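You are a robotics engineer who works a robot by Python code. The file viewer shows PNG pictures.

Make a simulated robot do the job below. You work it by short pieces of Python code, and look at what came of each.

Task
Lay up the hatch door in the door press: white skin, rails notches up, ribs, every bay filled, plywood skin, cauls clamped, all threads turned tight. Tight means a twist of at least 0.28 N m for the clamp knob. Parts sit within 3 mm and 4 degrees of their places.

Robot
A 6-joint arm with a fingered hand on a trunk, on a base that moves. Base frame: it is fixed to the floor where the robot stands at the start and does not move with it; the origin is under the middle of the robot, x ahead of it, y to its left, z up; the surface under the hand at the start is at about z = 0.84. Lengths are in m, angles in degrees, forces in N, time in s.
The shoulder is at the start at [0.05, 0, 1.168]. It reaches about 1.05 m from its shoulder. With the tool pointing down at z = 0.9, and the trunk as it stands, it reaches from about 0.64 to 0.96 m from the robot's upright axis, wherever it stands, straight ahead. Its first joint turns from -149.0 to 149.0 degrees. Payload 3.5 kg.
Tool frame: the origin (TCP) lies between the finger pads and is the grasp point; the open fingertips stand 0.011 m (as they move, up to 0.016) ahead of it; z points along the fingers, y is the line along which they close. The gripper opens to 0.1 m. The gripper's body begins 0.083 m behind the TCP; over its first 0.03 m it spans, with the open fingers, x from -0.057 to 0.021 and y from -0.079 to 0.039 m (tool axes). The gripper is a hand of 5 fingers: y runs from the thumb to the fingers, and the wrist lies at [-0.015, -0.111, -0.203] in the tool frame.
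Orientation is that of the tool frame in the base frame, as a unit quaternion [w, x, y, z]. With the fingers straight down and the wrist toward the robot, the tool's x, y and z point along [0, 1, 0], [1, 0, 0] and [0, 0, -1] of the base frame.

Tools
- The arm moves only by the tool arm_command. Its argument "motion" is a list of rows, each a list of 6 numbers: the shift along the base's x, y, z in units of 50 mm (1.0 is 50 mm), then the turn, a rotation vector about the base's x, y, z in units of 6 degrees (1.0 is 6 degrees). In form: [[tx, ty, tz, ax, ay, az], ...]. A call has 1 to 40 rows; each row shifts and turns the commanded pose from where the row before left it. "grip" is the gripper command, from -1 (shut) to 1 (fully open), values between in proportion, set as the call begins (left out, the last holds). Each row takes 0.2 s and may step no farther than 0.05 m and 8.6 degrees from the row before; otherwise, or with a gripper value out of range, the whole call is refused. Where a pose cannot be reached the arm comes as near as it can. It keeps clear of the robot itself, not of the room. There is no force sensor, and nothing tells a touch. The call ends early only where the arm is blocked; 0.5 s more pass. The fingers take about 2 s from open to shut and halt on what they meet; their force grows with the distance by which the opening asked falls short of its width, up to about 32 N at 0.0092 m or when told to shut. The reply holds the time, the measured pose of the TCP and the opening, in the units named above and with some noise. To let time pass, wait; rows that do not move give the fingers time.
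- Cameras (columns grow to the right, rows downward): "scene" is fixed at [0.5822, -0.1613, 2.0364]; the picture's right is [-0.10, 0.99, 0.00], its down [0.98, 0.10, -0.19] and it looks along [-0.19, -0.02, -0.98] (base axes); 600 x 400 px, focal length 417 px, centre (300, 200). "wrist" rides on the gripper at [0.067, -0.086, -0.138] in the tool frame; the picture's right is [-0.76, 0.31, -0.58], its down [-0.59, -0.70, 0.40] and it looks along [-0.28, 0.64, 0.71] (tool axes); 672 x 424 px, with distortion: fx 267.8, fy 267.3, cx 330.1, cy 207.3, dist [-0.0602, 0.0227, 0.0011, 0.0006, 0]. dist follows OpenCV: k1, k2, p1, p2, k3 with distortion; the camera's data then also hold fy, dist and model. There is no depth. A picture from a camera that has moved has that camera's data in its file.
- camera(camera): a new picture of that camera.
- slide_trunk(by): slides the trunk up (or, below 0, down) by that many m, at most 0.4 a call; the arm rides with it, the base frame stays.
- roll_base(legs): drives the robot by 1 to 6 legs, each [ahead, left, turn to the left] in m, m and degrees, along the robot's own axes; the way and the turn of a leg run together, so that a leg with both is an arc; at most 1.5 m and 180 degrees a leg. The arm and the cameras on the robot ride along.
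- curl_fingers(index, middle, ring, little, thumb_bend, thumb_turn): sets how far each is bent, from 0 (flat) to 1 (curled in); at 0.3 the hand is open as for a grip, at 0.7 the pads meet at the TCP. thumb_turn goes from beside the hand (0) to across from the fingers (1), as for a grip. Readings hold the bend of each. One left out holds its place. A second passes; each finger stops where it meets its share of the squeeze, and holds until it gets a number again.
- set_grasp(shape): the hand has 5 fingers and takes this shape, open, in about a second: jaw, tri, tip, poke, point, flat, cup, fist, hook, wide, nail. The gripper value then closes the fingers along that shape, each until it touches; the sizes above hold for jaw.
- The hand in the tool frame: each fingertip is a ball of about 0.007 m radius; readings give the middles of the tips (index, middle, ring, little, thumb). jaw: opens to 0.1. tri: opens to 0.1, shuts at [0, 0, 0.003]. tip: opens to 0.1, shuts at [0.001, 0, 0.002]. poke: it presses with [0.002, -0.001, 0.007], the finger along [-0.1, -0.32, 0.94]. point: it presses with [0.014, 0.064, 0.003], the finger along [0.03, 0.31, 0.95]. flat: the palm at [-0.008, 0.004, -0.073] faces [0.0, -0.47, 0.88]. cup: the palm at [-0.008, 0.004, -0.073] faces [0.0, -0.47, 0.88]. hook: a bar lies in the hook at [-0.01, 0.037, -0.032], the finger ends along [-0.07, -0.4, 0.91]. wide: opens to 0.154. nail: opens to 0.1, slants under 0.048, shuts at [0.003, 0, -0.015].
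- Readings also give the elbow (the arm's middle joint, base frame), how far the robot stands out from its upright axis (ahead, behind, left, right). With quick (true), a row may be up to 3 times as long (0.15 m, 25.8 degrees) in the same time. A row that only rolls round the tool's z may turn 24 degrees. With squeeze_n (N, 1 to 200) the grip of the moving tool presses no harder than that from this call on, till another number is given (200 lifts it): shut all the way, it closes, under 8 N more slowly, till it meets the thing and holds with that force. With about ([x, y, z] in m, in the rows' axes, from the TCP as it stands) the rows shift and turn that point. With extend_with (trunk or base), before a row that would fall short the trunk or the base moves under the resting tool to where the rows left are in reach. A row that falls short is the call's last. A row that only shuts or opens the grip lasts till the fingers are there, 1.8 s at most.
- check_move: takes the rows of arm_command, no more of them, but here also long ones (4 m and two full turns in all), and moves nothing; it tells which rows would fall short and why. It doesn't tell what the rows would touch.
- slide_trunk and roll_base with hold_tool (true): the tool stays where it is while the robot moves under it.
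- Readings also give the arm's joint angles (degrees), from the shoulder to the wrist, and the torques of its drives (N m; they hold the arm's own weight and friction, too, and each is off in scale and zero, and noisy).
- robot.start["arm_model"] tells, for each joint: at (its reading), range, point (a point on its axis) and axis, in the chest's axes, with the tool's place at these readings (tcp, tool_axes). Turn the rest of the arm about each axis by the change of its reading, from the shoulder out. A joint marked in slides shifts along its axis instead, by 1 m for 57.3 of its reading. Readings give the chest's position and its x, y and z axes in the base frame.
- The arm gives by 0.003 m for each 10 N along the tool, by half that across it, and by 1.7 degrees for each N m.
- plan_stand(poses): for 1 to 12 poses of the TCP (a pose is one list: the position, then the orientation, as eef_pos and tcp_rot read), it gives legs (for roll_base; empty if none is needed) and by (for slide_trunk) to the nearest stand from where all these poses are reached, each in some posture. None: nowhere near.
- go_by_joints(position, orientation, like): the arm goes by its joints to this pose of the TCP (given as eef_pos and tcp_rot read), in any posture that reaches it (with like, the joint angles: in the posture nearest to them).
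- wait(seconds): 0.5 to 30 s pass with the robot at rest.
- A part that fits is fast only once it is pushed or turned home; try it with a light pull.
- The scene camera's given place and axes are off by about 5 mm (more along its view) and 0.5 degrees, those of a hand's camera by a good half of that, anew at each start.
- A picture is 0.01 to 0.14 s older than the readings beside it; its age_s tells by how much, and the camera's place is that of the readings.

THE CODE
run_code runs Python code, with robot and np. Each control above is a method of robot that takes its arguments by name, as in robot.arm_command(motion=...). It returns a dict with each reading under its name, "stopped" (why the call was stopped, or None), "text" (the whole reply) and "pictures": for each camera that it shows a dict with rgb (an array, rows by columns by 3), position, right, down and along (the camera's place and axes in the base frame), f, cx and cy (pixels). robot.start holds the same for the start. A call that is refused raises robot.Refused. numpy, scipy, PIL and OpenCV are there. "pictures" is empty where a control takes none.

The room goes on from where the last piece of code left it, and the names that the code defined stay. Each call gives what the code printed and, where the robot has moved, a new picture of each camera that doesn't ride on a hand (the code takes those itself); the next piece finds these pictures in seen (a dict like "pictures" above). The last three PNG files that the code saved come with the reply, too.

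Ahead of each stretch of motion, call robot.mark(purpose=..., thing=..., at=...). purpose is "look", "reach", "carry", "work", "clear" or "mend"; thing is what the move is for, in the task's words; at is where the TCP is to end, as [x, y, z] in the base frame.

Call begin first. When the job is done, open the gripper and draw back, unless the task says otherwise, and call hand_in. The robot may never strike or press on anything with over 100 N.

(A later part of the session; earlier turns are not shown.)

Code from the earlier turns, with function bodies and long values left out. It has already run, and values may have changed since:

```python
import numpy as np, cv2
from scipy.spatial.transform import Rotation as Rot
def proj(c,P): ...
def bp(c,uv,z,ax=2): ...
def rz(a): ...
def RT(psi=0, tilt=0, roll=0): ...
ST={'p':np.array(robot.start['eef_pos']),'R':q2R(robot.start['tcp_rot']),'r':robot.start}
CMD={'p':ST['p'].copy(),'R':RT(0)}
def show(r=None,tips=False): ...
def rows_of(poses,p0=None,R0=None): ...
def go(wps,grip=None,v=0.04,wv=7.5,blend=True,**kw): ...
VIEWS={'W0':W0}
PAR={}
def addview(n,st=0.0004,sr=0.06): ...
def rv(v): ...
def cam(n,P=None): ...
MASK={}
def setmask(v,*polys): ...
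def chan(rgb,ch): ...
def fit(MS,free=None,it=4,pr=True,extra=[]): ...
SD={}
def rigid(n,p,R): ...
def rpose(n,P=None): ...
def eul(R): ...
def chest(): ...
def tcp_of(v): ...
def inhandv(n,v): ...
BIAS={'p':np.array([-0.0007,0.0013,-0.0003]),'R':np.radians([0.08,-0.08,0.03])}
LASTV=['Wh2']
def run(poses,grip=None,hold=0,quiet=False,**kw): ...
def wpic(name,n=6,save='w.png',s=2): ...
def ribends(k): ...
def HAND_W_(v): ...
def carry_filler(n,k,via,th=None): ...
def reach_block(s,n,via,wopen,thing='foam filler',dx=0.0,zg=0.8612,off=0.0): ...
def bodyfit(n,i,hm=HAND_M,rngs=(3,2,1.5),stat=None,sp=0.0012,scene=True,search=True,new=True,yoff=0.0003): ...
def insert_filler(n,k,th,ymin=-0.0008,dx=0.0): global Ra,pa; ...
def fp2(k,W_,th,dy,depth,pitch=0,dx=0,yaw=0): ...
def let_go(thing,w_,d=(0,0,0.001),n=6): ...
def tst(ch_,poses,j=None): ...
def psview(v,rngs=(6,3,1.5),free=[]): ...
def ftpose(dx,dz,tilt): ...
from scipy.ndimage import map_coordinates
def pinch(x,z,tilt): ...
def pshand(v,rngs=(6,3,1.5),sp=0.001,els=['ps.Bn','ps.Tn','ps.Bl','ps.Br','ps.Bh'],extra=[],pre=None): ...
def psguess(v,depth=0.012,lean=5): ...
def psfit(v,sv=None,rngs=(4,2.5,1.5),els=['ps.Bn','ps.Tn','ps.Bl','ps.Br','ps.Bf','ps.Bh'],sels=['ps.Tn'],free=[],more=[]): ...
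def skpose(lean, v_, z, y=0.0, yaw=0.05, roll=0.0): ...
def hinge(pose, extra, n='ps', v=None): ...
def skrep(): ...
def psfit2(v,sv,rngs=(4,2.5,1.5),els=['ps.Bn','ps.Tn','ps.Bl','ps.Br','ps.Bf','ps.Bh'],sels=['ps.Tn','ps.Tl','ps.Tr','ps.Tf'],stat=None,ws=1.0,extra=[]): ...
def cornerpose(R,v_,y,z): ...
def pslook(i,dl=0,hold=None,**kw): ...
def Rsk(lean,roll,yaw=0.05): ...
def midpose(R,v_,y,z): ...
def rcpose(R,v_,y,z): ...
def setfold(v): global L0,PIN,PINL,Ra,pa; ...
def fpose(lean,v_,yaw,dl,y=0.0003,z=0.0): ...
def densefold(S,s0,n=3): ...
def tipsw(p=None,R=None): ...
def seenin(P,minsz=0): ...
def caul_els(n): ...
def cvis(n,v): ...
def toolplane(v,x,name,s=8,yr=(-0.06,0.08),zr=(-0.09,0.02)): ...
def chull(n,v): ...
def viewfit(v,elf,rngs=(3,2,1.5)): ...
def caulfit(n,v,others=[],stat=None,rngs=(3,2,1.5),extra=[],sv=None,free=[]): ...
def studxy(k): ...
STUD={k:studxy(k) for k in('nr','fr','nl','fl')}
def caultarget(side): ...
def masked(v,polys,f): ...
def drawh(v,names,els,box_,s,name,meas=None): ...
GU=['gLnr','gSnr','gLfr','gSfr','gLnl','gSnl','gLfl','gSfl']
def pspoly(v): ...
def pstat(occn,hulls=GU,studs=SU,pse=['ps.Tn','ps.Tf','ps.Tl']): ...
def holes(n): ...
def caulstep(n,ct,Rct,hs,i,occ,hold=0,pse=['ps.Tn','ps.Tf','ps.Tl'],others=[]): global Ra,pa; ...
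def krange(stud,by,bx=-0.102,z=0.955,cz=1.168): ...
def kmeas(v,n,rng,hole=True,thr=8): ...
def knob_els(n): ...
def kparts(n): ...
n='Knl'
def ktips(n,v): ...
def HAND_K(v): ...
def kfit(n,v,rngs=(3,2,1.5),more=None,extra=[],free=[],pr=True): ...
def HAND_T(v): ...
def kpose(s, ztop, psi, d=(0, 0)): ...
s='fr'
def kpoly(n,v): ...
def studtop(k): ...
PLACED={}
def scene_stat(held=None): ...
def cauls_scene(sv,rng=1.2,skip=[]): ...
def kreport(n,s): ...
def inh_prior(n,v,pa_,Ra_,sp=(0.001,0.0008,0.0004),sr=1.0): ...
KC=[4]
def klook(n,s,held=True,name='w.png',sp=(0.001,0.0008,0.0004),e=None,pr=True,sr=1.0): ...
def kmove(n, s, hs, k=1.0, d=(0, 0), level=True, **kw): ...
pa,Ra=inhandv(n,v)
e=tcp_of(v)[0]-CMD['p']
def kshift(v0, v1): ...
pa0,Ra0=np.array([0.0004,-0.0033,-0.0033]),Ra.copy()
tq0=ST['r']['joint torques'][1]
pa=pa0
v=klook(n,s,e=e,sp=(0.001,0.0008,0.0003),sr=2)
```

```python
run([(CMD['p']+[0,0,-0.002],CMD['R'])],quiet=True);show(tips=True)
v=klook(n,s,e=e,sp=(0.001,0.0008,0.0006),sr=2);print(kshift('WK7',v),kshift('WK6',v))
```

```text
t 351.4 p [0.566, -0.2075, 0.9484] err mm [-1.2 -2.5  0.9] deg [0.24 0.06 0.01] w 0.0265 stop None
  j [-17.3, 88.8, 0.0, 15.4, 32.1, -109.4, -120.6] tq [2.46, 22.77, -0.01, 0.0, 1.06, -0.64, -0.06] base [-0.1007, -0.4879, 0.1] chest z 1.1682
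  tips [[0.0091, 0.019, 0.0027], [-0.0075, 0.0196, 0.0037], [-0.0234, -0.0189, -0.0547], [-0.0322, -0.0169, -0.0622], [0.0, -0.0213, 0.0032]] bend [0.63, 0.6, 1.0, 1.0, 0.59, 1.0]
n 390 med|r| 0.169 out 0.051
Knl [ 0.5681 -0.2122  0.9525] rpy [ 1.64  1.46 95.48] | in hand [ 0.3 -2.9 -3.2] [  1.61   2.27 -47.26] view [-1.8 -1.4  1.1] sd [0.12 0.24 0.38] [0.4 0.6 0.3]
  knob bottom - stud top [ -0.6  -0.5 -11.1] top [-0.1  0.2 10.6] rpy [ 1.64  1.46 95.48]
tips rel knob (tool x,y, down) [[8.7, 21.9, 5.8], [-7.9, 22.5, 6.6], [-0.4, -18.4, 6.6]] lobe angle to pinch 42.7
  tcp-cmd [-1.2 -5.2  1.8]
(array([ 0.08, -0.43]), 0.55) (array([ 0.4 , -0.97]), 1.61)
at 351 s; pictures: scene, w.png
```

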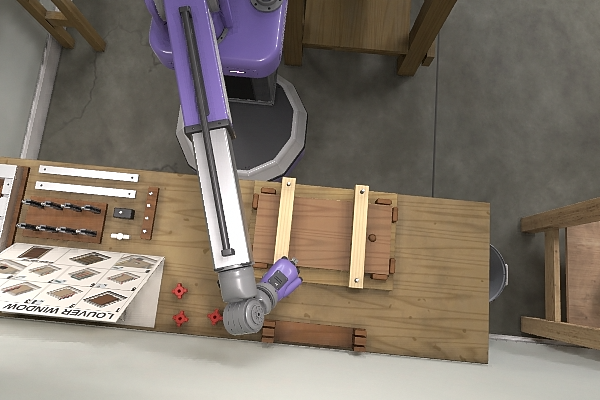

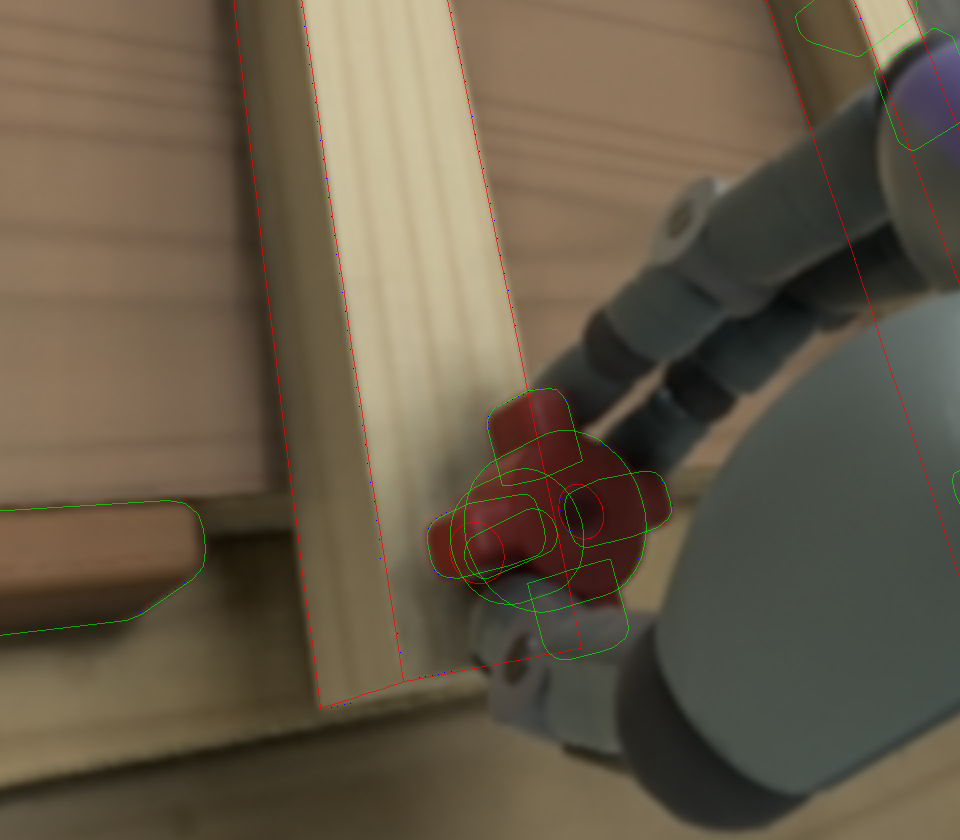

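```python
for i in range(3):
    run([(CMD['p']+[0,0,-0.0025],CMD['R'])],quiet=True);show()
    wpic('tmpk',save=None);sh=kshift('WK8','tmpk');print('  shift',sh,ST['r']['bend'])
    if 22.5-ST['r']['joint torques'][1]>1.0 or sh is None or np.abs(sh[0]).max()>1.2: break
v=klook(n,s,e=e,sp=(0.001,0.0008,0.0006),sr=2)
```

```text
t 352.1 p [0.5654, -0.2075, 0.9471] err mm [-1.8 -2.5  2.1] deg [0.14 0.01 0.01] w 0.0266 stop None
  j [-17.3, 88.6, 0.0, 15.3, 32.1, -109.2, -120.7] tq [1.96, 20.69, -0.1, -2.07, 0.8, -1.18, 0.05] base [-0.1007, -0.4879, 0.1] chest z 1.1682
  shift (array([0.19, 0.77]), -0.04) [0.63, 0.61, 1.0, 1.0, 0.59, 1.0]
n 399 med|r| 0.188 out 0.065
Knl [ 0.5683 -0.2125  0.9508] rpy [ 1.67  0.7  95.78] | in hand [ 0.1 -3.3 -3.3] [  1.74   1.52 -46.95] view [-0.9 -2.   0.4] sd [0.12 0.23 0.37] [0.4 0.6 0.3]
  knob bottom - stud top [ -0.5  -0.4 -12.8] top [ 0.1 -0.1  8.9] rpy [ 1.67  0.7  95.78]
tips rel knob (tool x,y, down) [[9.2, 21.1, 7.0], [-8.2, 20.8, 7.3], [0.1, -18.4, 6.8]] lobe angle to pinch 43.0
  tcp-cmd [-1.5 -5.4  2.5]
at 352 s; pictures: scene, w.png
```

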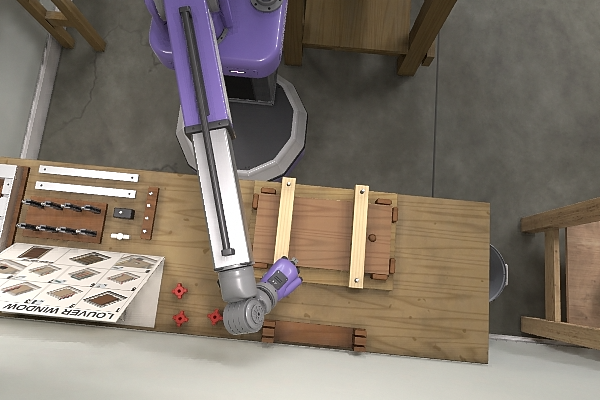

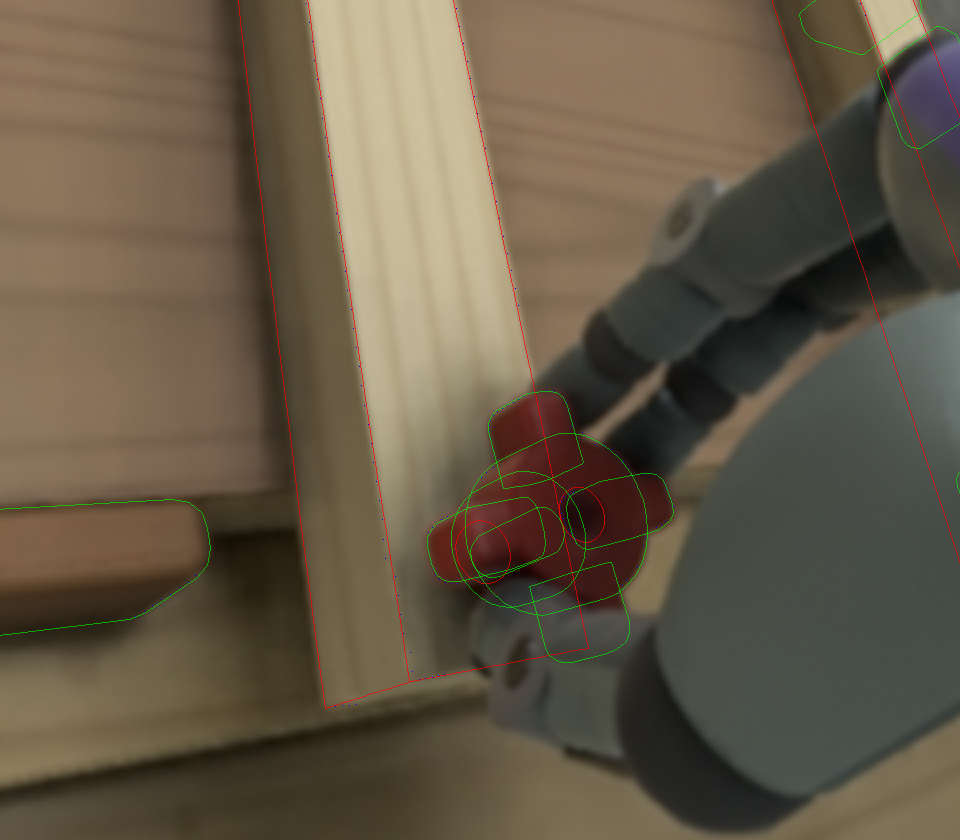

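```python
def heading(R): return np.degrees(np.arctan2(R[1,1],R[0,1]))
def twist(dpsi,step,d=(0,0,0),ax=None,grip=None,pre=[],post=[],**kw):
    # turn about the upright through the knob's axis; d is added evenly
    ax=pa if ax is None else ax;p0,R0=(pre[-1] if pre else (CMD['p'],CMD['R']));c0=p0+R0@ax;N=int(np.ceil(abs(dpsi)/step-1e-6));P_=list(pre)
    for i in range(1,N+1):
        R=rz(dpsi*i/N)@R0;P_.append((c0+np.array(d)*i/N-R@ax,R))
    P_+=[(P_[-1][0]+np.array(q),P_[-1][1]) for q in post]
    return run(P_,grip=grip,**kw)
pa=np.array([0.0002,-0.0033,-0.0033])
robot.mark(purpose='work',thing='clamp knob',at=[float(STUD[s][0]),float(STUD[s][1]),0.946])
try: twist(-80,13.4,d=(0.0004,-0.0015,0.0007))
except robot.Refused as ex_: print('refused',ex_)
else:
    v=klook(n,s,e=np.array([-0.002,-0.0035,0.0012]),sp=(0.001,0.001,0.0006),sr=2);show(tips=True)
```

```text
t 353.8 p [0.5714, -0.2085, 0.9466] err mm [-0.5 -2.7  0.9] deg [0.41 0.01 0.47] w 0.0248 stop None
  j [-16.5, 88.2, 0.0, 7.2, 30.0, -63.5, -54.8] tq [1.67, 17.34, -0.07, -2.4, 1.23, -0.66, 0.13] base [-0.1007, -0.4879, 0.1] chest z 1.1681
n 431 med|r| 0.124 out 0.005
Knl [ 0.5684 -0.2121  0.9501] rpy [ 1.39  0.7  19.05] | in hand [-0.4 -2.9 -2.8] [  1.17   1.55 -44.25] view [-0.7  1.4  1. ] sd [0.23 0.13 0.34] [0.5 0.4 0.2]
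  knob bottom - stud top [ -0.3   0.7 -13.5] top [0.1 0.3 8.2] rpy [ 1.39  0.7  19.05]
tips rel knob (tool x,y, down) [[9.1, 19.8, 6.4], [-7.3, 21.9, 6.7], [-0.4, -17.2, 6.4]] lobe angle to pinch 45.7
  tcp-cmd [-2.6 -3.4  1.6]
t 353.8 p [0.5714, -0.2085, 0.9466] err mm [-0.5 -2.7  0.9] deg [0.41 0.01 0.47] w 0.0248 stop None
  j [-16.5, 88.2, 0.0, 7.2, 30.0, -63.5, -54.8] tq [1.67, 17.34, -0.07, -2.4, 1.23, -0.66, 0.13] base [-0.1007, -0.4879, 0.1] chest z 1.1681
  tips [[0.0087, 0.0168, 0.0038], [-0.0077, 0.0189, 0.0042], [-0.0234, -0.0189, -0.0547], [-0.0322, -0.0169, -0.0622], [-0.0008, -0.0202, 0.0033]] bend [0.63, 0.61, 1.0, 1.0, 0.59, 1.0]
at 354 s; pictures: scene, w.png
```

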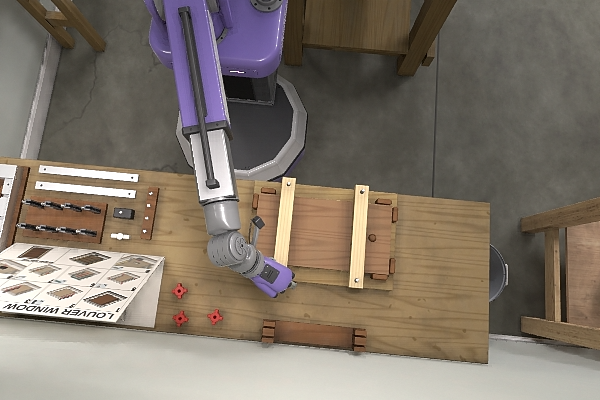

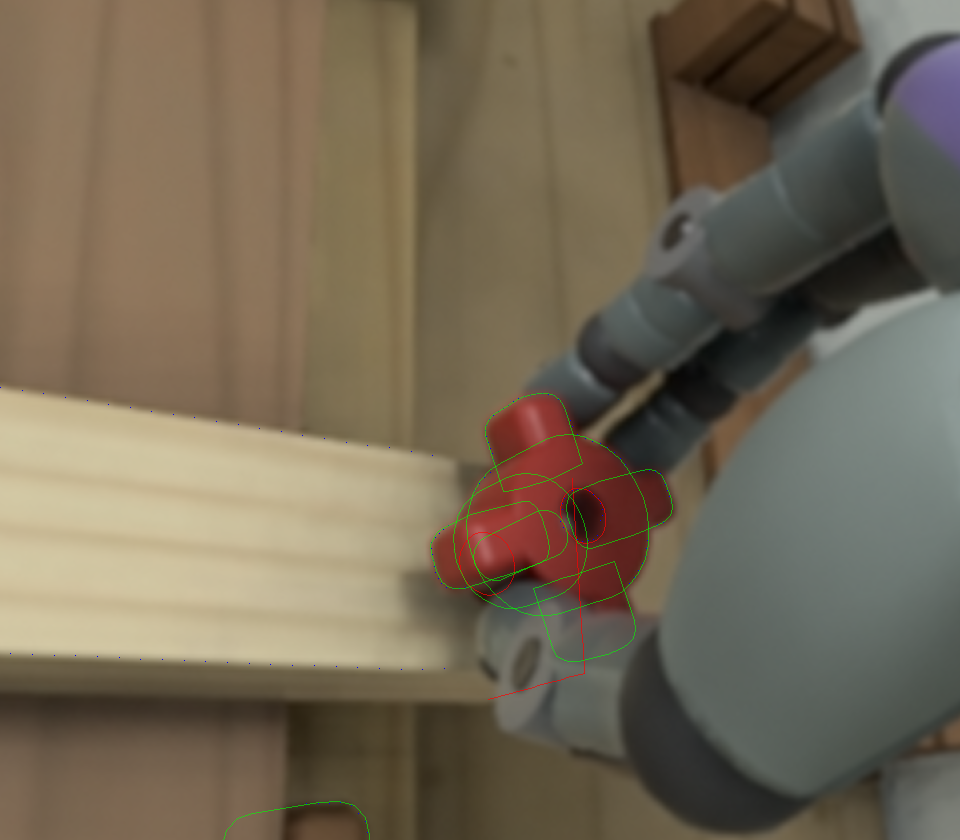

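```python
TOFF=np.array([0.00156,-0.00054,0]);B0=np.array([-0.001,-0.0037,0])
def kturn(s,dpsi,step,dz,ax=None,**kw):
    ax=(pa if ax is None else ax)+TOFF;c0=CMD['p']+CMD['R']@ax;d=np.r_[(STUD[s]-B0-c0)[:2],dz];print('  axis trim',np.round(d*1e3,1))
    return twist(dpsi,step,d=d,ax=ax,**kw)
def ebias(z=0.001): return B0+CMD['R']@TOFF+[0,0,z]
kturn(s,-80,16,0.0003)
v=klook(n,s,e=ebias(),sp=(0.001,0.001,0.0006),sr=2,name='a.png')
if abs(ST['r']['joint torques'][6])<0.35:
    kturn(s,-76,16,-0.0007)
    v=klook(n,s,e=ebias(),sp=(0.001,0.001,0.0006),sr=2)
```

```text
axis trim [ 0.7 -0.3  0.3]
t 355.2 p [0.5699, -0.2146, 0.9463] err mm [-2.5 -3.   0.3] deg [-0.4  -0.22  0.3 ] w 0.0249 stop None
  j [-30.2, 88.2, 0.0, 6.1, -30.3, -64.0, 54.3] tq [1.82, 20.22, -0.1, -0.19, -0.92, 0.77, 0.02] base [-0.1008, -0.4879, 0.1] chest z 1.1681
n 223 med|r| 0.292 out 0.004
Knl [ 0.5684 -0.2117  0.9503] rpy [  0.78   0.8  -64.27] | in hand [ 0.6 -3.1 -2.8] [  0.59   1.89 -47.35] view [ 0.6  0.4 -0.1] sd [0.27 0.23 0.43] [0.4 0.5 0.2]
  knob bottom - stud top [  0.3   1.1 -13.3] top [0.1 0.7 8.3] rpy [  0.78   0.8  -64.27]
tips rel knob (tool x,y, down) [[8.0, 21.3, 6.8], [-9.6, 22.2, 6.4], [0.4, -18.1, 5.9]] lobe angle to pinch 42.6
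  tcp-cmd [-1.1 -1.7  1.5]
  axis trim [ 0.   0.  -0.7]
t 356.8 p [0.5655, -0.214, 0.9455] err mm [-1.7 -1.5  0.2] deg [-0.29  0.23  0.08] w 0.0245 stop None
  j [-32.5, 88.6, 0.0, 13.8, -31.6, -110.0, 120.0] tq [2.12, 23.3, -0.01, -1.23, -0.94, -1.14, -0.1] base [-0.1007, -0.4879, 0.1] chest z 1.1674
n 278 med|r| 0.198 out 0.036
Knl [ 0.569  -0.2124  0.9498] rpy [   0.21    1.2  -139.44] | in hand [ 1.4 -3.8 -3.9] [  0.15   2.2  -46.05] view [ 1.6 -1.9 -1.2] sd [0.15 0.22 0.39] [0.4 0.4 0.2]
  knob bottom - stud top [  1.2   0.3 -13.7] top [0.8 0.  7.9] rpy [   0.21    1.2  -139.44]
tips rel knob (tool x,y, down) [[7.6, 20.6, 7.6], [-10.4, 22.9, 7.4], [-1.5, -17.3, 7.1]] lobe angle to pinch 43.9
  tcp-cmd [ 0.1 -3.6  0.8]
at 357 s; pictures: scene, a.png, w.png
```

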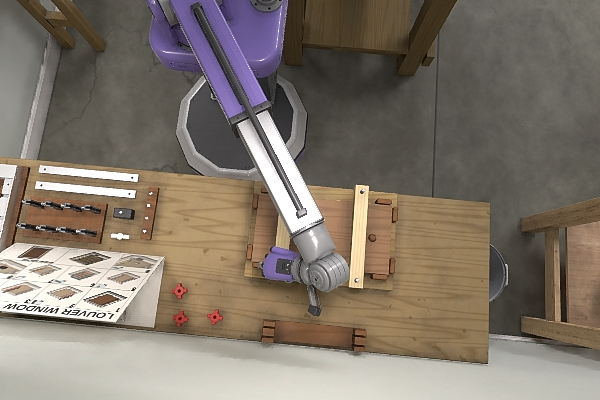

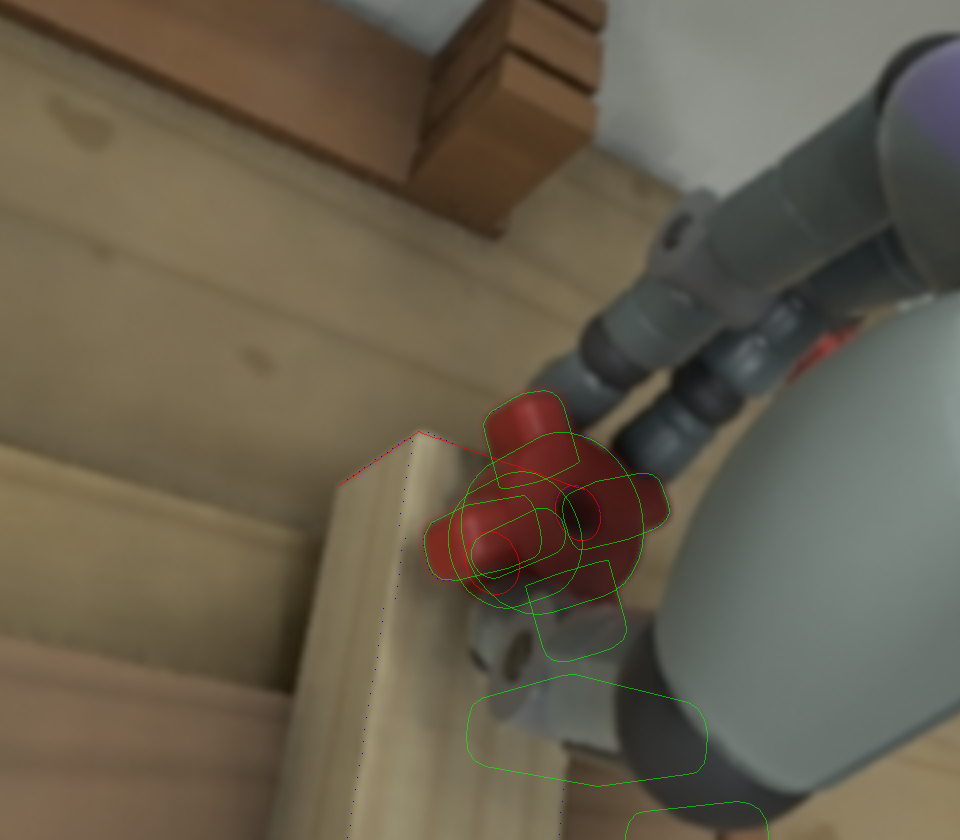

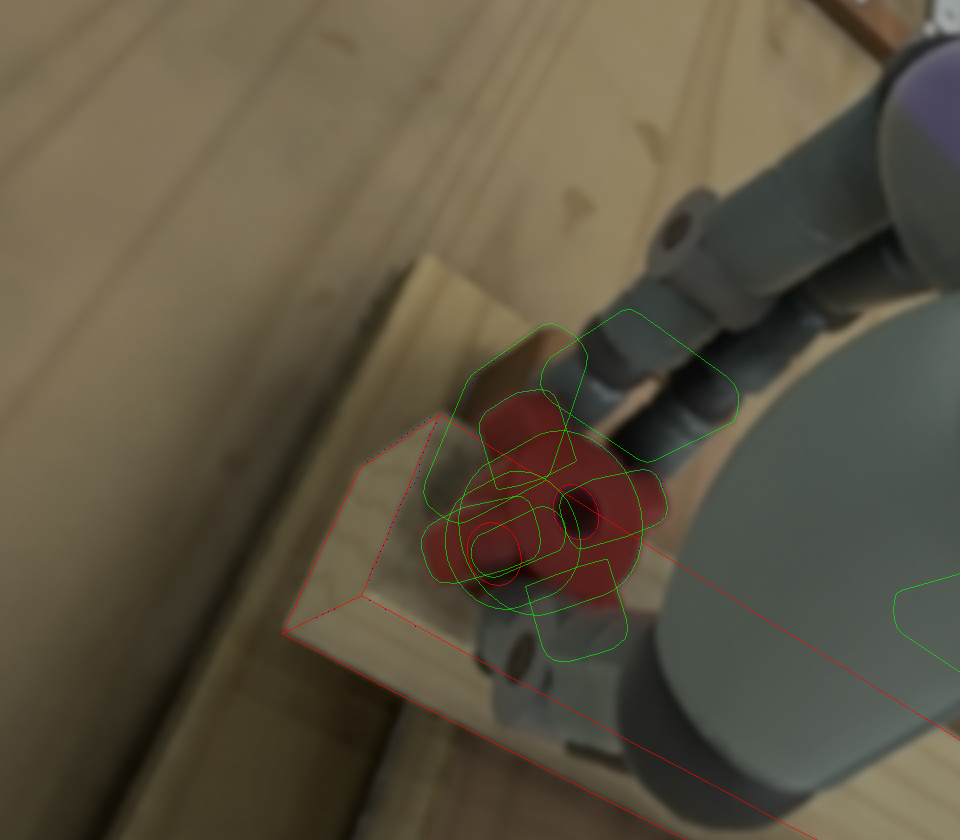

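```python
PLACED[s]=n
KZ={s:0.9498}
TH=np.array([0.0,-0.058,0.003])
def pinpose(s,phi,rho,psi,z,TH_=None):
    # command that puts the thumb tip's middle at angle phi, radius rho about stud s
    R=rv(-BIAS['R'])@RT(psi);q=np.r_[STUD[s][:2]+rho*np.array([np.cos(np.radians(phi)),np.sin(np.radians(phi))]),z]
    return q-B0-[0,0,ZB]-R@((TH if TH_ is None else TH_)+TOFF),R
ZB=0.0006
psi=heading(tcp_of(v)[1]);yaw=eul(rpose(n)[1])[2];phi=psi+180;phi+=((yaw+45-phi+45)%90)-45;print(psi,yaw,phi)
p1,R1=pinpose(s,phi,0.0235,psi+8,KZ[s]-0.007)
robot.mark(purpose='work',thing='clamp knob',at=[float(x) for x in p1])
p0,R0=CMD['p'].copy(),CMD['R'].copy();dR=Rot.from_matrix(R1@R0.T).as_rotvec()
run([(p0+(p1-p0)*f,rv(dR*f**2)@R0) for f in np.r_[0,0.04,np.linspace(0.14,1,8)]],grip=1.0);show(tips=True)
def HAND_O(v):
    c=cam(v);T=np.array(VIEWS[v]['rd']['fingertips']);t,R=tcp_of(v);i_,m_,th=proj(c,t+T[[0,1,4]]@R.T);print(i_,m_,th)
v='WK20';KC[0]=20;wpic(v,save=None);addview(v,0.002,0.15);HAND_O(v)
drawh(v,kparts(n)+GU,[n+'.h']+cvis('C1',v),(100,100,560,424),3,'w.png')
```

```text
-93.37969412013527 -139.44 85.56
t 361.0 p [0.5712, -0.2449, 0.9462] err mm [-2.7 -1.1  1.2] deg [-0.05  0.25  0.27] w 0.1 stop None
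  j [-30.5, 88.6, 0.0, 12.3, -33.8, -104.1, 111.8] tq [1.88, 21.59, 0.14, -0.34, -0.84, -0.42, -0.01] base [-0.1007, -0.4879, 0.1] chest z 1.1675
t 361.0 p [0.5712, -0.2449, 0.9462] err mm [-2.7 -1.1  1.2] deg [-0.05  0.25  0.27] w 0.1 stop None
  j [-30.5, 88.6, 0.0, 12.3, -33.8, -104.1, 111.8] tq [1.88, 21.59, 0.14, -0.34, -0.84, -0.42, -0.01] base [-0.1007, -0.4879, 0.1] chest z 1.1675
  tips [[0.0086, 0.0548, 0.0001], [-0.0087, 0.0569, 0.0041], [-0.0231, -0.0174, -0.0405], [-0.034, -0.0162, -0.0493], [0.0004, -0.0586, 0.0024]] bend [0.3, 0.3, 0.94, 0.96, 0.27, 0.98]
[338.43970685 189.26162573] [352.6713128  203.13110844] [283.36364088 351.60680252]
at 361 s; pictures: scene, w.png
```

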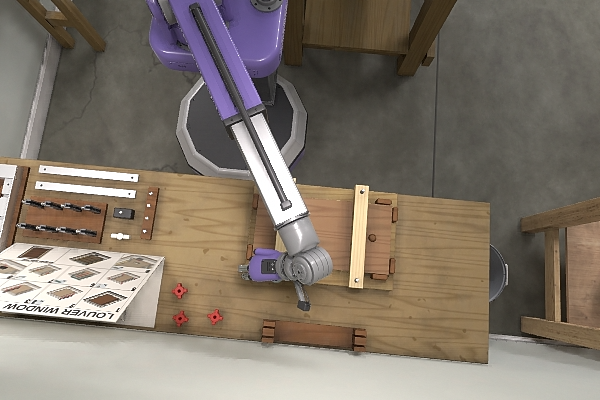

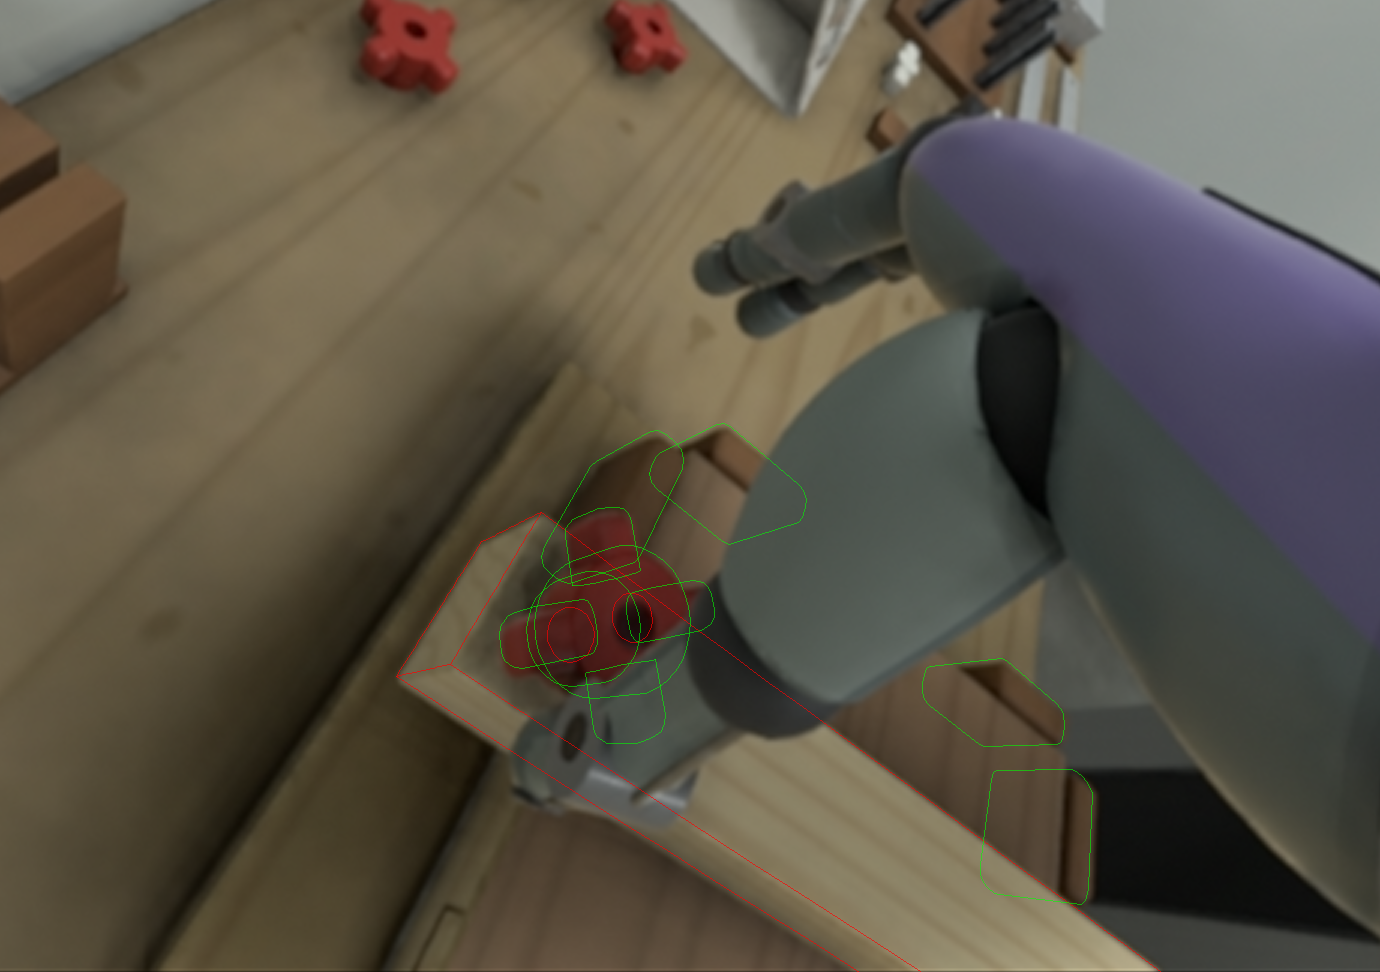

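```python
def ontool(v,uv,x):
    c=cam(v);t,R=tcp_of(v);q=bp(c,np.array([uv],float),0.8)[0];o=R.T@(c['position']-t);d=R.T@(q-c['position']);return np.round((o+d*(x-o[0])/d[0])*1e3,1)
print('ring open',ontool(v,(100+572/3,100+737/3),0.009),'tip',VIEWS[v]['rd']['fingertips'][4])
print('ring pinch',ontool('WK3',(270+318/8,190+845/8),0.009),'tip',VIEWS['WK3']['rd']['fingertips'][4])
HAND_OP=np.array([[327,180],[345,163],[398,140],[415,130],[672,150],[672,424],[555,424],[520,380],[452,292],[410,322],[372,349],[345,352],[336,380],[300,380],[266,372],[266,346],[280,331],[305,322],[326,309],[338,288],[348,262],[366,238],[388,218],[372,212],[350,217],[340,204],[329,199]],np.int32)
def stat_open(n):
    def f(v,rng):
        global HAND_K
        old=HAND_K;HAND_K=lambda v:HAND_OP
        try: return scene_stat(None)(v,rng)
        finally: HAND_K=old
    return f
def olook(n,s,z0,yaw0,name='w.png',new=True,search=True,ez=0.0006):
    # open hand: knob fixed on its stud, only height and angle are free
    if new: KC[0]+=1
    v='WK%d'%KC[0]
    if new: wpic(v,save=None)
    addview(v,0.002,0.15);setmask(v,HAND_OP);t,R=tcp_of(v)
    for k in range(3): PAR[v+'_t%d'%k]=0.5*(CMD['p']+ebias(ez)-t)[k]
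    rigid(n,np.r_[STUD[s][:2],z0],rz(yaw0))
    for rng in(4,3,2): fit(stat_open(n)(v,rng),[v+'_*'],pr=False,it=3)
    if search:
        best=None;c=cam(v);red=np.clip(chan(c['rgb'],'R')-35,0,40)*(MASK[v]==0)
        for a in np.arange(-44,45,4):
            Q=np.r_[STUD[s][:2],z0]+np.array([rz(yaw0+a+90*i)@[r,w,-0.001] for i in range(4) for r in(0.015,0.017,0.019) for w in(-0.002,0.002)]);uv=proj(c,Q)
            Q2=np.r_[STUD[s][:2],z0]+np.array([rz(yaw0+a+90*i+45)@[r,w,-0.001] for i in range(4) for r in(0.017,0.019) for w in(-0.003,0,0.003)]);uv2=proj(c,Q2)
            sc=map_coordinates(red,[uv[:,1],uv[:,0]],order=1).sum()-map_coordinates(red,[uv2[:,1],uv2[:,0]],order=1).sum()
            if best is None or sc>best[0]: best=(sc,a)
        rigid(n,np.r_[STUD[s][:2],z0],rz(yaw0+best[1]))
    ex=[lambda P:np.r_[(P[n+'_p0']-STUD[s][0])/0.0002,(P[n+'_p1']-STUD[s][1])/0.0002,P[n+'_q0']/0.005,P[n+'_q1']/0.005]]
    m=kfit(n,v,rngs=(3,2,1.5),more=stat_open(n),extra=ex,pr=False);p,Rn=rpose(n);t,R=tcp_of(v);th=t+R@np.array(VIEWS[v]['rd']['fingertips'][4])-p
    ph_=np.degrees(np.arctan2(th[1],th[0]));LASTV[0]=v
    print(v,'knob top %.4f (sd %.2f) yaw %.1f'%(p[2],SD[n+'_p2']*1e3,eul(Rn)[2]),'xy',np.round((p-STUD[s])[:2]*1e3,1),'| thumb rho %.1f phi %.1f off valley %.1f depth %.1f'%(np.hypot(*th[:2])*1e3,ph_,(ph_-eul(Rn)[2])%90-45,-th[2]*1e3),'| tcp-cmd',np.round((t-CMD['p'])*1e3,1),'model',np.round(ebias(ez)*1e3,1))
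    drawh(v,kparts(n)+GU+['tip'+k for k in STUD],[n+'.h']+cvis('C1',v)+cvis('C2',v),(150,170,420,424),3,name,meas=m);return v
olook(n,s,0.9498,-139.4,new=False)
def crank_poses(s,phi0,dphi,psi0,psi1,z0,pitch=0.0014,rho=0.024,step=24,turn_rows=None):
    N=int(np.ceil(abs(dphi)/step-1e-6));o=[];M=turn_rows or N
    for i in range(1,N+1):
        a=dphi*i/N;o.append(pinpose(s,phi0+a,rho,psi0+(psi1-psi0)*min(1,i/M),z0+pitch*a/360))
    return o
P_=crank_poses(s,phi,-540,psi+8,55,KZ[s]-0.007);print(len(P_),robot.check_move(motion=rows_of(P_))['text'][:200]);tst(chest(),P_[::2])
```

```text
ring open [  9.  -59.7 -21. ] tip [0.0004, -0.0586, 0.0024]
ring pinch [  9.  -36.2 -20.7] tip [0.0004, -0.0217, 0.0031]
Traceback (most recent call last):
  File "code193", line 5, in f
    Q=HL['stud'+k]['f'](P).copy();Q[:,2]=np.maximum(Q[:,2],0.9235);return Q
      ~~~~~~~~~~~~~~~~~^^^
  File "code42", line 7, in <lambda>
    HL['stud'+'nf'[sv>0]+'rl'[su>0]]['f']=lambda P,su=su,sv=sv:cylc(loc(P,'pr',P['studU'] if su>0 else P['studUr'],sv*P['studV'],0),P['studR'],P['zplate'],P['studz'],P['studch'])
                                                               ~~~~^^^^^^^^^^^^^^^^^^^^^^^^^^^^^^^^^^^^^^^^^^^^^^^^^^^^^^^^^^^^^^^^^^^^^^^^^^^^^^^^^^^^^^^^^^^^^^^^^^^^^^^^^^^^^^^
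  File "code42", line 2, in cylc
    def cylc(p,r,z0,z1,ch): return np.concatenate([cyl(p,r,z0,z1-ch),cyl(p,r-ch,z0,z1)])
                                                   ~~~^^^^^^^^^^^^^^
  File "code16", line 38, in cyl
    def cyl(p,r,z0,z1): return np.concatenate([np.c_[p[0]+r*np.cos(TH),p[1]+r*np.sin(TH),np.full(24,z)] for z in(z0,z1)])
                                               ~~~~~^^^^^^^^^^^^^^^^^^^^^^^^^^^^^^^^^^^^^^^^^^^^^^^^^^^
ValueError: all the input array dimensions except for the concatenation axis must match exactly, but along dimension 0, the array at index 0 has size 3 and the array at index 2 has size 24
at 361 s; pictures: none, as the robot has not moved
```

```python
TH=np.linspace(0,2*np.pi,24,endpoint=False);THT=np.array([0.0,-0.058,0.003])
def pinpose(s,phi,rho,psi,z):
    R=rv(-BIAS['R'])@RT(psi);q=np.r_[STUD[s][:2]+rho*np.array([np.cos(np.radians(phi)),np.sin(np.radians(phi))]),z]
    return q-B0-[0,0,ZB]-R@(THT+TOFF),R
olook(n,s,0.9498,-139.4,new=False)
def crank_poses(s,phi0,dphi,psi0,psi1,z0,pitch=0.0014,rho=0.024,step=24,turn_rows=None):
    N=int(np.ceil(abs(dphi)/step-1e-6));o=[];M=turn_rows or N
    for i in range(1,N+1):
        a=dphi*i/N;o.append(pinpose(s,phi0+a,rho,psi0+(psi1-psi0)*min(1,i/M),z0+pitch*a/360))
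    return o
P_=crank_poses(s,phi,-540,psi+8,55,KZ[s]-0.007);print(len(P_),robot.check_move(motion=rows_of(P_))['text'][:200]);tst(chest(),P_[::2])
```

```text
WK20 knob top 0.9488 (sd 0.35) yaw -139.7 xy [0.3 0. ] | thumb rho 24.0 phi 88.5 off valley 3.1 depth 6.9 | tcp-cmd [-0.6 -3.  -0.3] model [ 0.5 -3.   0.6]
23 every row is in reach
fingertips at the last pose, as now bent (base frame): [[0.624, -0.137, 0.944], [0.639, -0.145, 0.94], [0.609, -0.215, 0.985], [0.618, -0.22, 0.993], [0.567, -0.235, 0.94]]
[ 0.59  -0.245  0.945] [ -29.7   88.4    0.    12.4  -35.  -100.2  106.6] True
[ 0.613 -0.257  0.945] [-28.1  88.4   0.   12.  -36.6 -92.   95.3] True
[ 0.622 -0.27   0.945] [-26.5  88.3   0.   10.7 -36.6 -83.6  84.3] True
[ 0.616 -0.273  0.944] [-25.7  88.2   0.    9.  -35.1 -75.9  73.7] True
[ 0.605 -0.259  0.944] [-26.   88.1   0.    7.7 -32.4 -69.1  63.4] True
[ 0.6   -0.232  0.944] [-26.9  88.1   0.    7.2 -28.4 -63.3  52.8] True
[ 0.609 -0.201  0.944] [-27.1  88.1   0.    7.7 -22.8 -58.1  40.5] True
[ 0.626 -0.18   0.944] [-26.1  88.1   0.    8.7 -14.7 -53.8  25.3] True
[ 0.642 -0.175  0.944] [-23.8  88.1   0.    9.5  -4.2 -51.4   7.3] True
[ 0.645 -0.181  0.943] [-21.1  88.1   0.    9.8   7.2 -51.7 -11.7] True
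[ 0.63  -0.188  0.943] [-19.1  88.1   0.    9.4  17.3 -54.7 -29.2] True
[ 0.602 -0.186  0.943] [-18.3  88.    0.    8.8  24.8 -59.3 -43.6] True
at 361 s; pictures: scene, w.png
```

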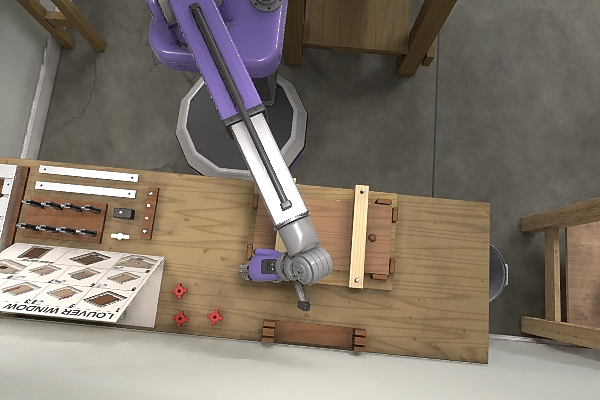

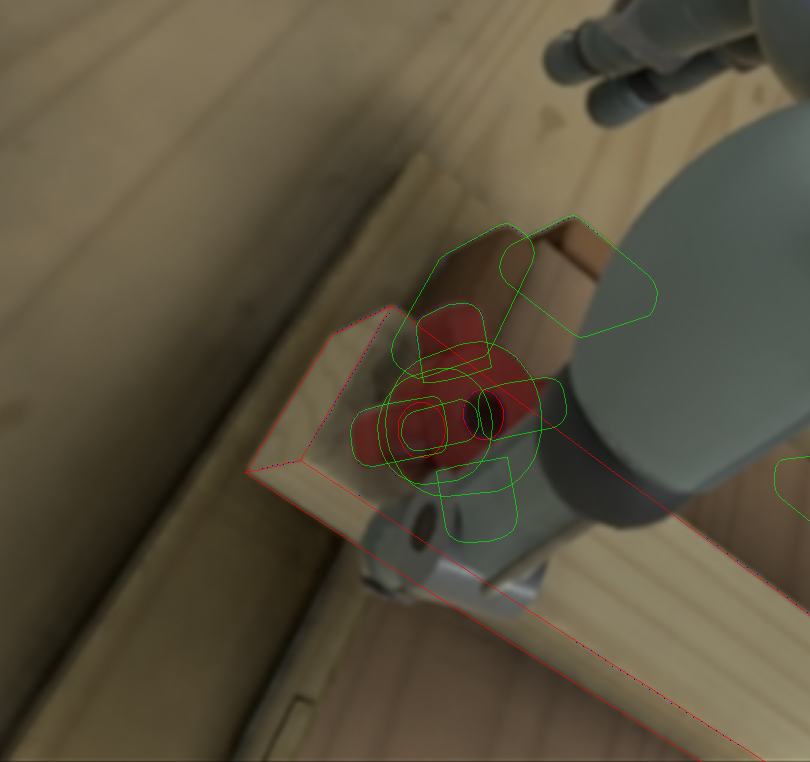

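```python
P_=crank_poses(s,phi,-540,psi+8,55,0.9493-0.007,rho=0.023)
robot.mark(purpose='work',thing='clamp knob',at=[float(x) for x in P_[-1][0]])
run(P_);show(tips=True)
phi-=540;psi=55
v=olook(n,s,0.9472,-139.7-540+14)
```

```text
t 366.0 p [0.6008, -0.1862, 0.9443] err mm [-1.7 -1.4  1.6] deg [ 0.14 -0.31  0.5 ] w 0.1 stop None
  j [-18.6, 88.1, 0.0, 8.6, 25.1, -59.1, -44.2] tq [1.33, 20.17, -0.06, -1.69, 1.28, 0.13, 0.23] base [-0.1007, -0.488, 0.1] chest z 1.1671
t 366.0 p [0.6008, -0.1862, 0.9443] err mm [-1.7 -1.4  1.6] deg [ 0.14 -0.31  0.5 ] w 0.1 stop None
  j [-18.6, 88.1, 0.0, 8.6, 25.1, -59.1, -44.2] tq [1.33, 20.17, -0.06, -1.69, 1.28, 0.13, 0.23] base [-0.1007, -0.488, 0.1] chest z 1.1671
  tips [[0.0086, 0.0548, 0.0001], [-0.0087, 0.0569, 0.0041], [-0.0231, -0.0174, -0.0405], [-0.034, -0.0162, -0.0493], [-0.0026, -0.0613, 0.0021]] bend [0.3, 0.3, 0.94, 0.96, 0.23, 0.99]
WK21 knob top 0.9489 (sd 0.23) yaw 59.1 xy [-0.2  0.3] | thumb rho 27.2 phi -94.2 off valley -18.3 depth 7.3 | tcp-cmd [-3.6 -2.7  1.4] model [-2.6 -3.2  0.6]
at 367 s; pictures: scene, w.png
```

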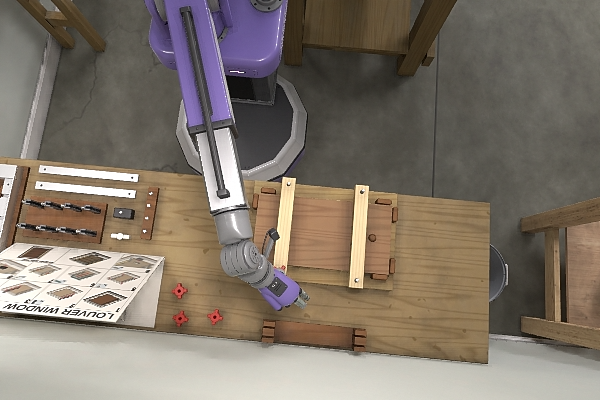

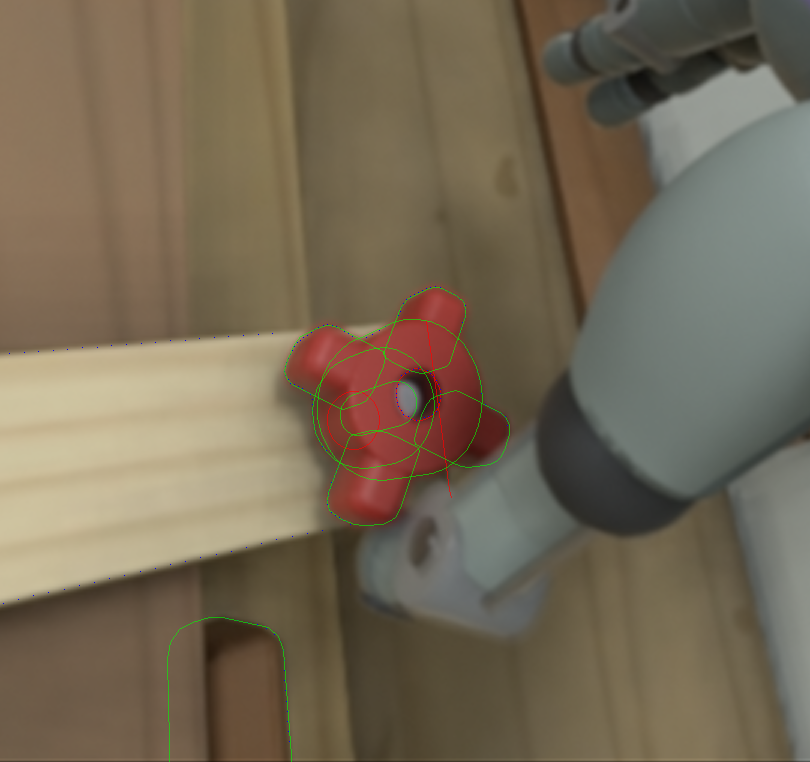

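```python
P_=[pinpose(s,phi+8,0.0205,psi,0.9489-0.007),pinpose(s,phi+4,0.018,psi,0.9489-0.007)]+crank_poses(s,phi,-70,psi,psi,0.9489-0.007,rho=0.018,step=18)
robot.mark(purpose='work',thing='clamp knob',at=[float(x) for x in P_[-1][0]])
run(P_);print(ST['r']['fingertips'][4],ST['r']['bend'])
phi-=70
v=olook(n,s,0.9487,59.1-60)
```

```text
t 368.4 p [0.5843, -0.1692, 0.9456] err mm [-2.7 -2.5  1.5] deg [ 0.29 -0.24  0.39] w 0.0998 stop None
  j [-20.6, 88.2, 0.0, 8.2, 24.0, -58.4, -41.9] tq [0.73, 19.53, 0.03, -0.19, 1.41, 0.89, 0.2] base [-0.1007, -0.4879, 0.1] chest z 1.1671
[0.0039, -0.0589, 0.0031] [0.3, 0.3, 0.94, 0.96, 0.28, 0.96]
WK22 knob top 0.9479 (sd 0.35) yaw -23.5 xy [0.1 0.4] | thumb rho 21.0 phi -171.4 off valley -12.8 depth 6.0 | tcp-cmd [-2.6 -2.5  1.2] model [-2.6 -3.2  0.6]
at 368 s; pictures: scene, w.png
```

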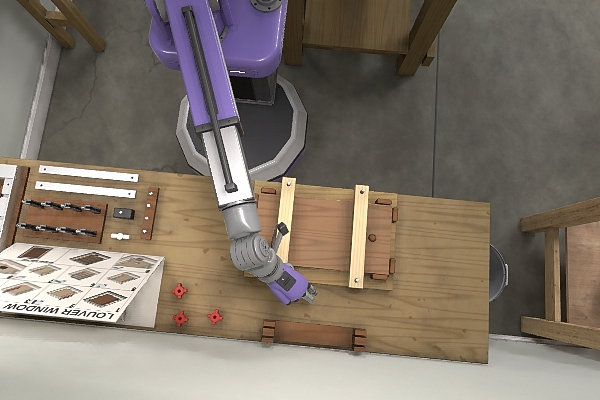

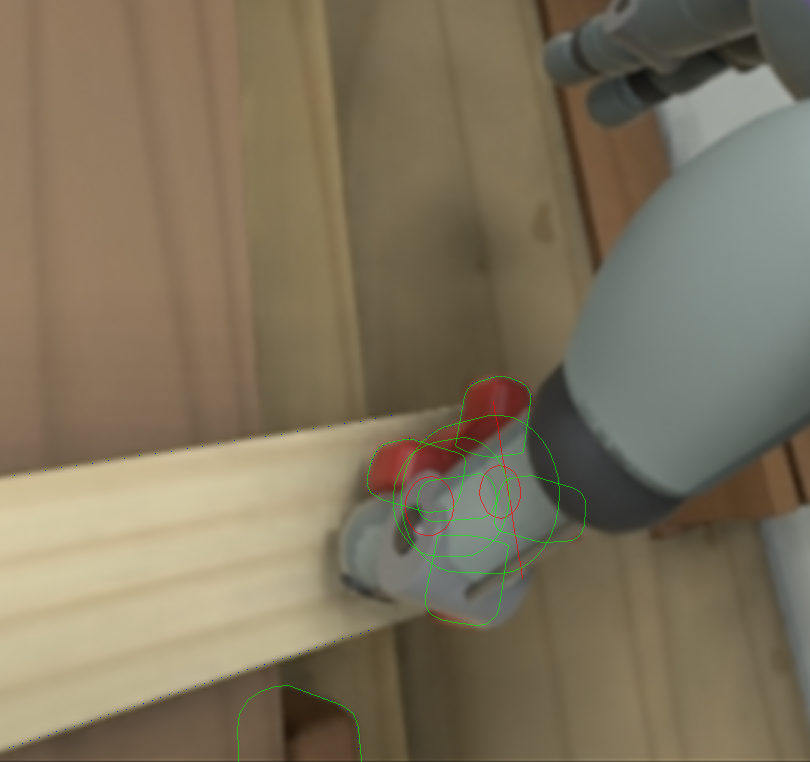

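```python
P_=crank_poses(s,phi,-650,psi,psi,0.9484-0.0075,rho=0.0185,step=24,pitch=0.0013)
robot.mark(purpose='work',thing='clamp knob',at=[float(x) for x in P_[-1][0]])
run(P_);print(ST['r']['fingertips'][4],ST['r']['bend'])
phi-=650
v=olook(n,s,0.9462,-23.5-650)
```

```text
t 374.6 p [0.6028, -0.1843, 0.9414] err mm [-0.1 -4.   0.4] deg [ 0.11 -0.42  0.75] w 0.0999 stop None
  j [-18.8, 87.9, 0.0, 8.8, 25.1, -59.0, -44.4] tq [-2.92, 18.68, -0.06, -1.07, 3.31, 0.01, 0.82] base [-0.1007, -0.488, 0.1] chest z 1.168
[-0.0056, -0.0599, 0.0018] [0.3, 0.3, 0.94, 0.96, 0.25, 1.0]
WK23 knob top 0.9462 (sd 0.25) yaw 1.6 xy [-0.1  0.4] | thumb rho 27.0 phi -82.0 off valley -38.7 depth 6.4 | tcp-cmd [-1.8 -5.9  0.9] model [-2.6 -3.2  0.6]
at 375 s; pictures: scene, w.png
```

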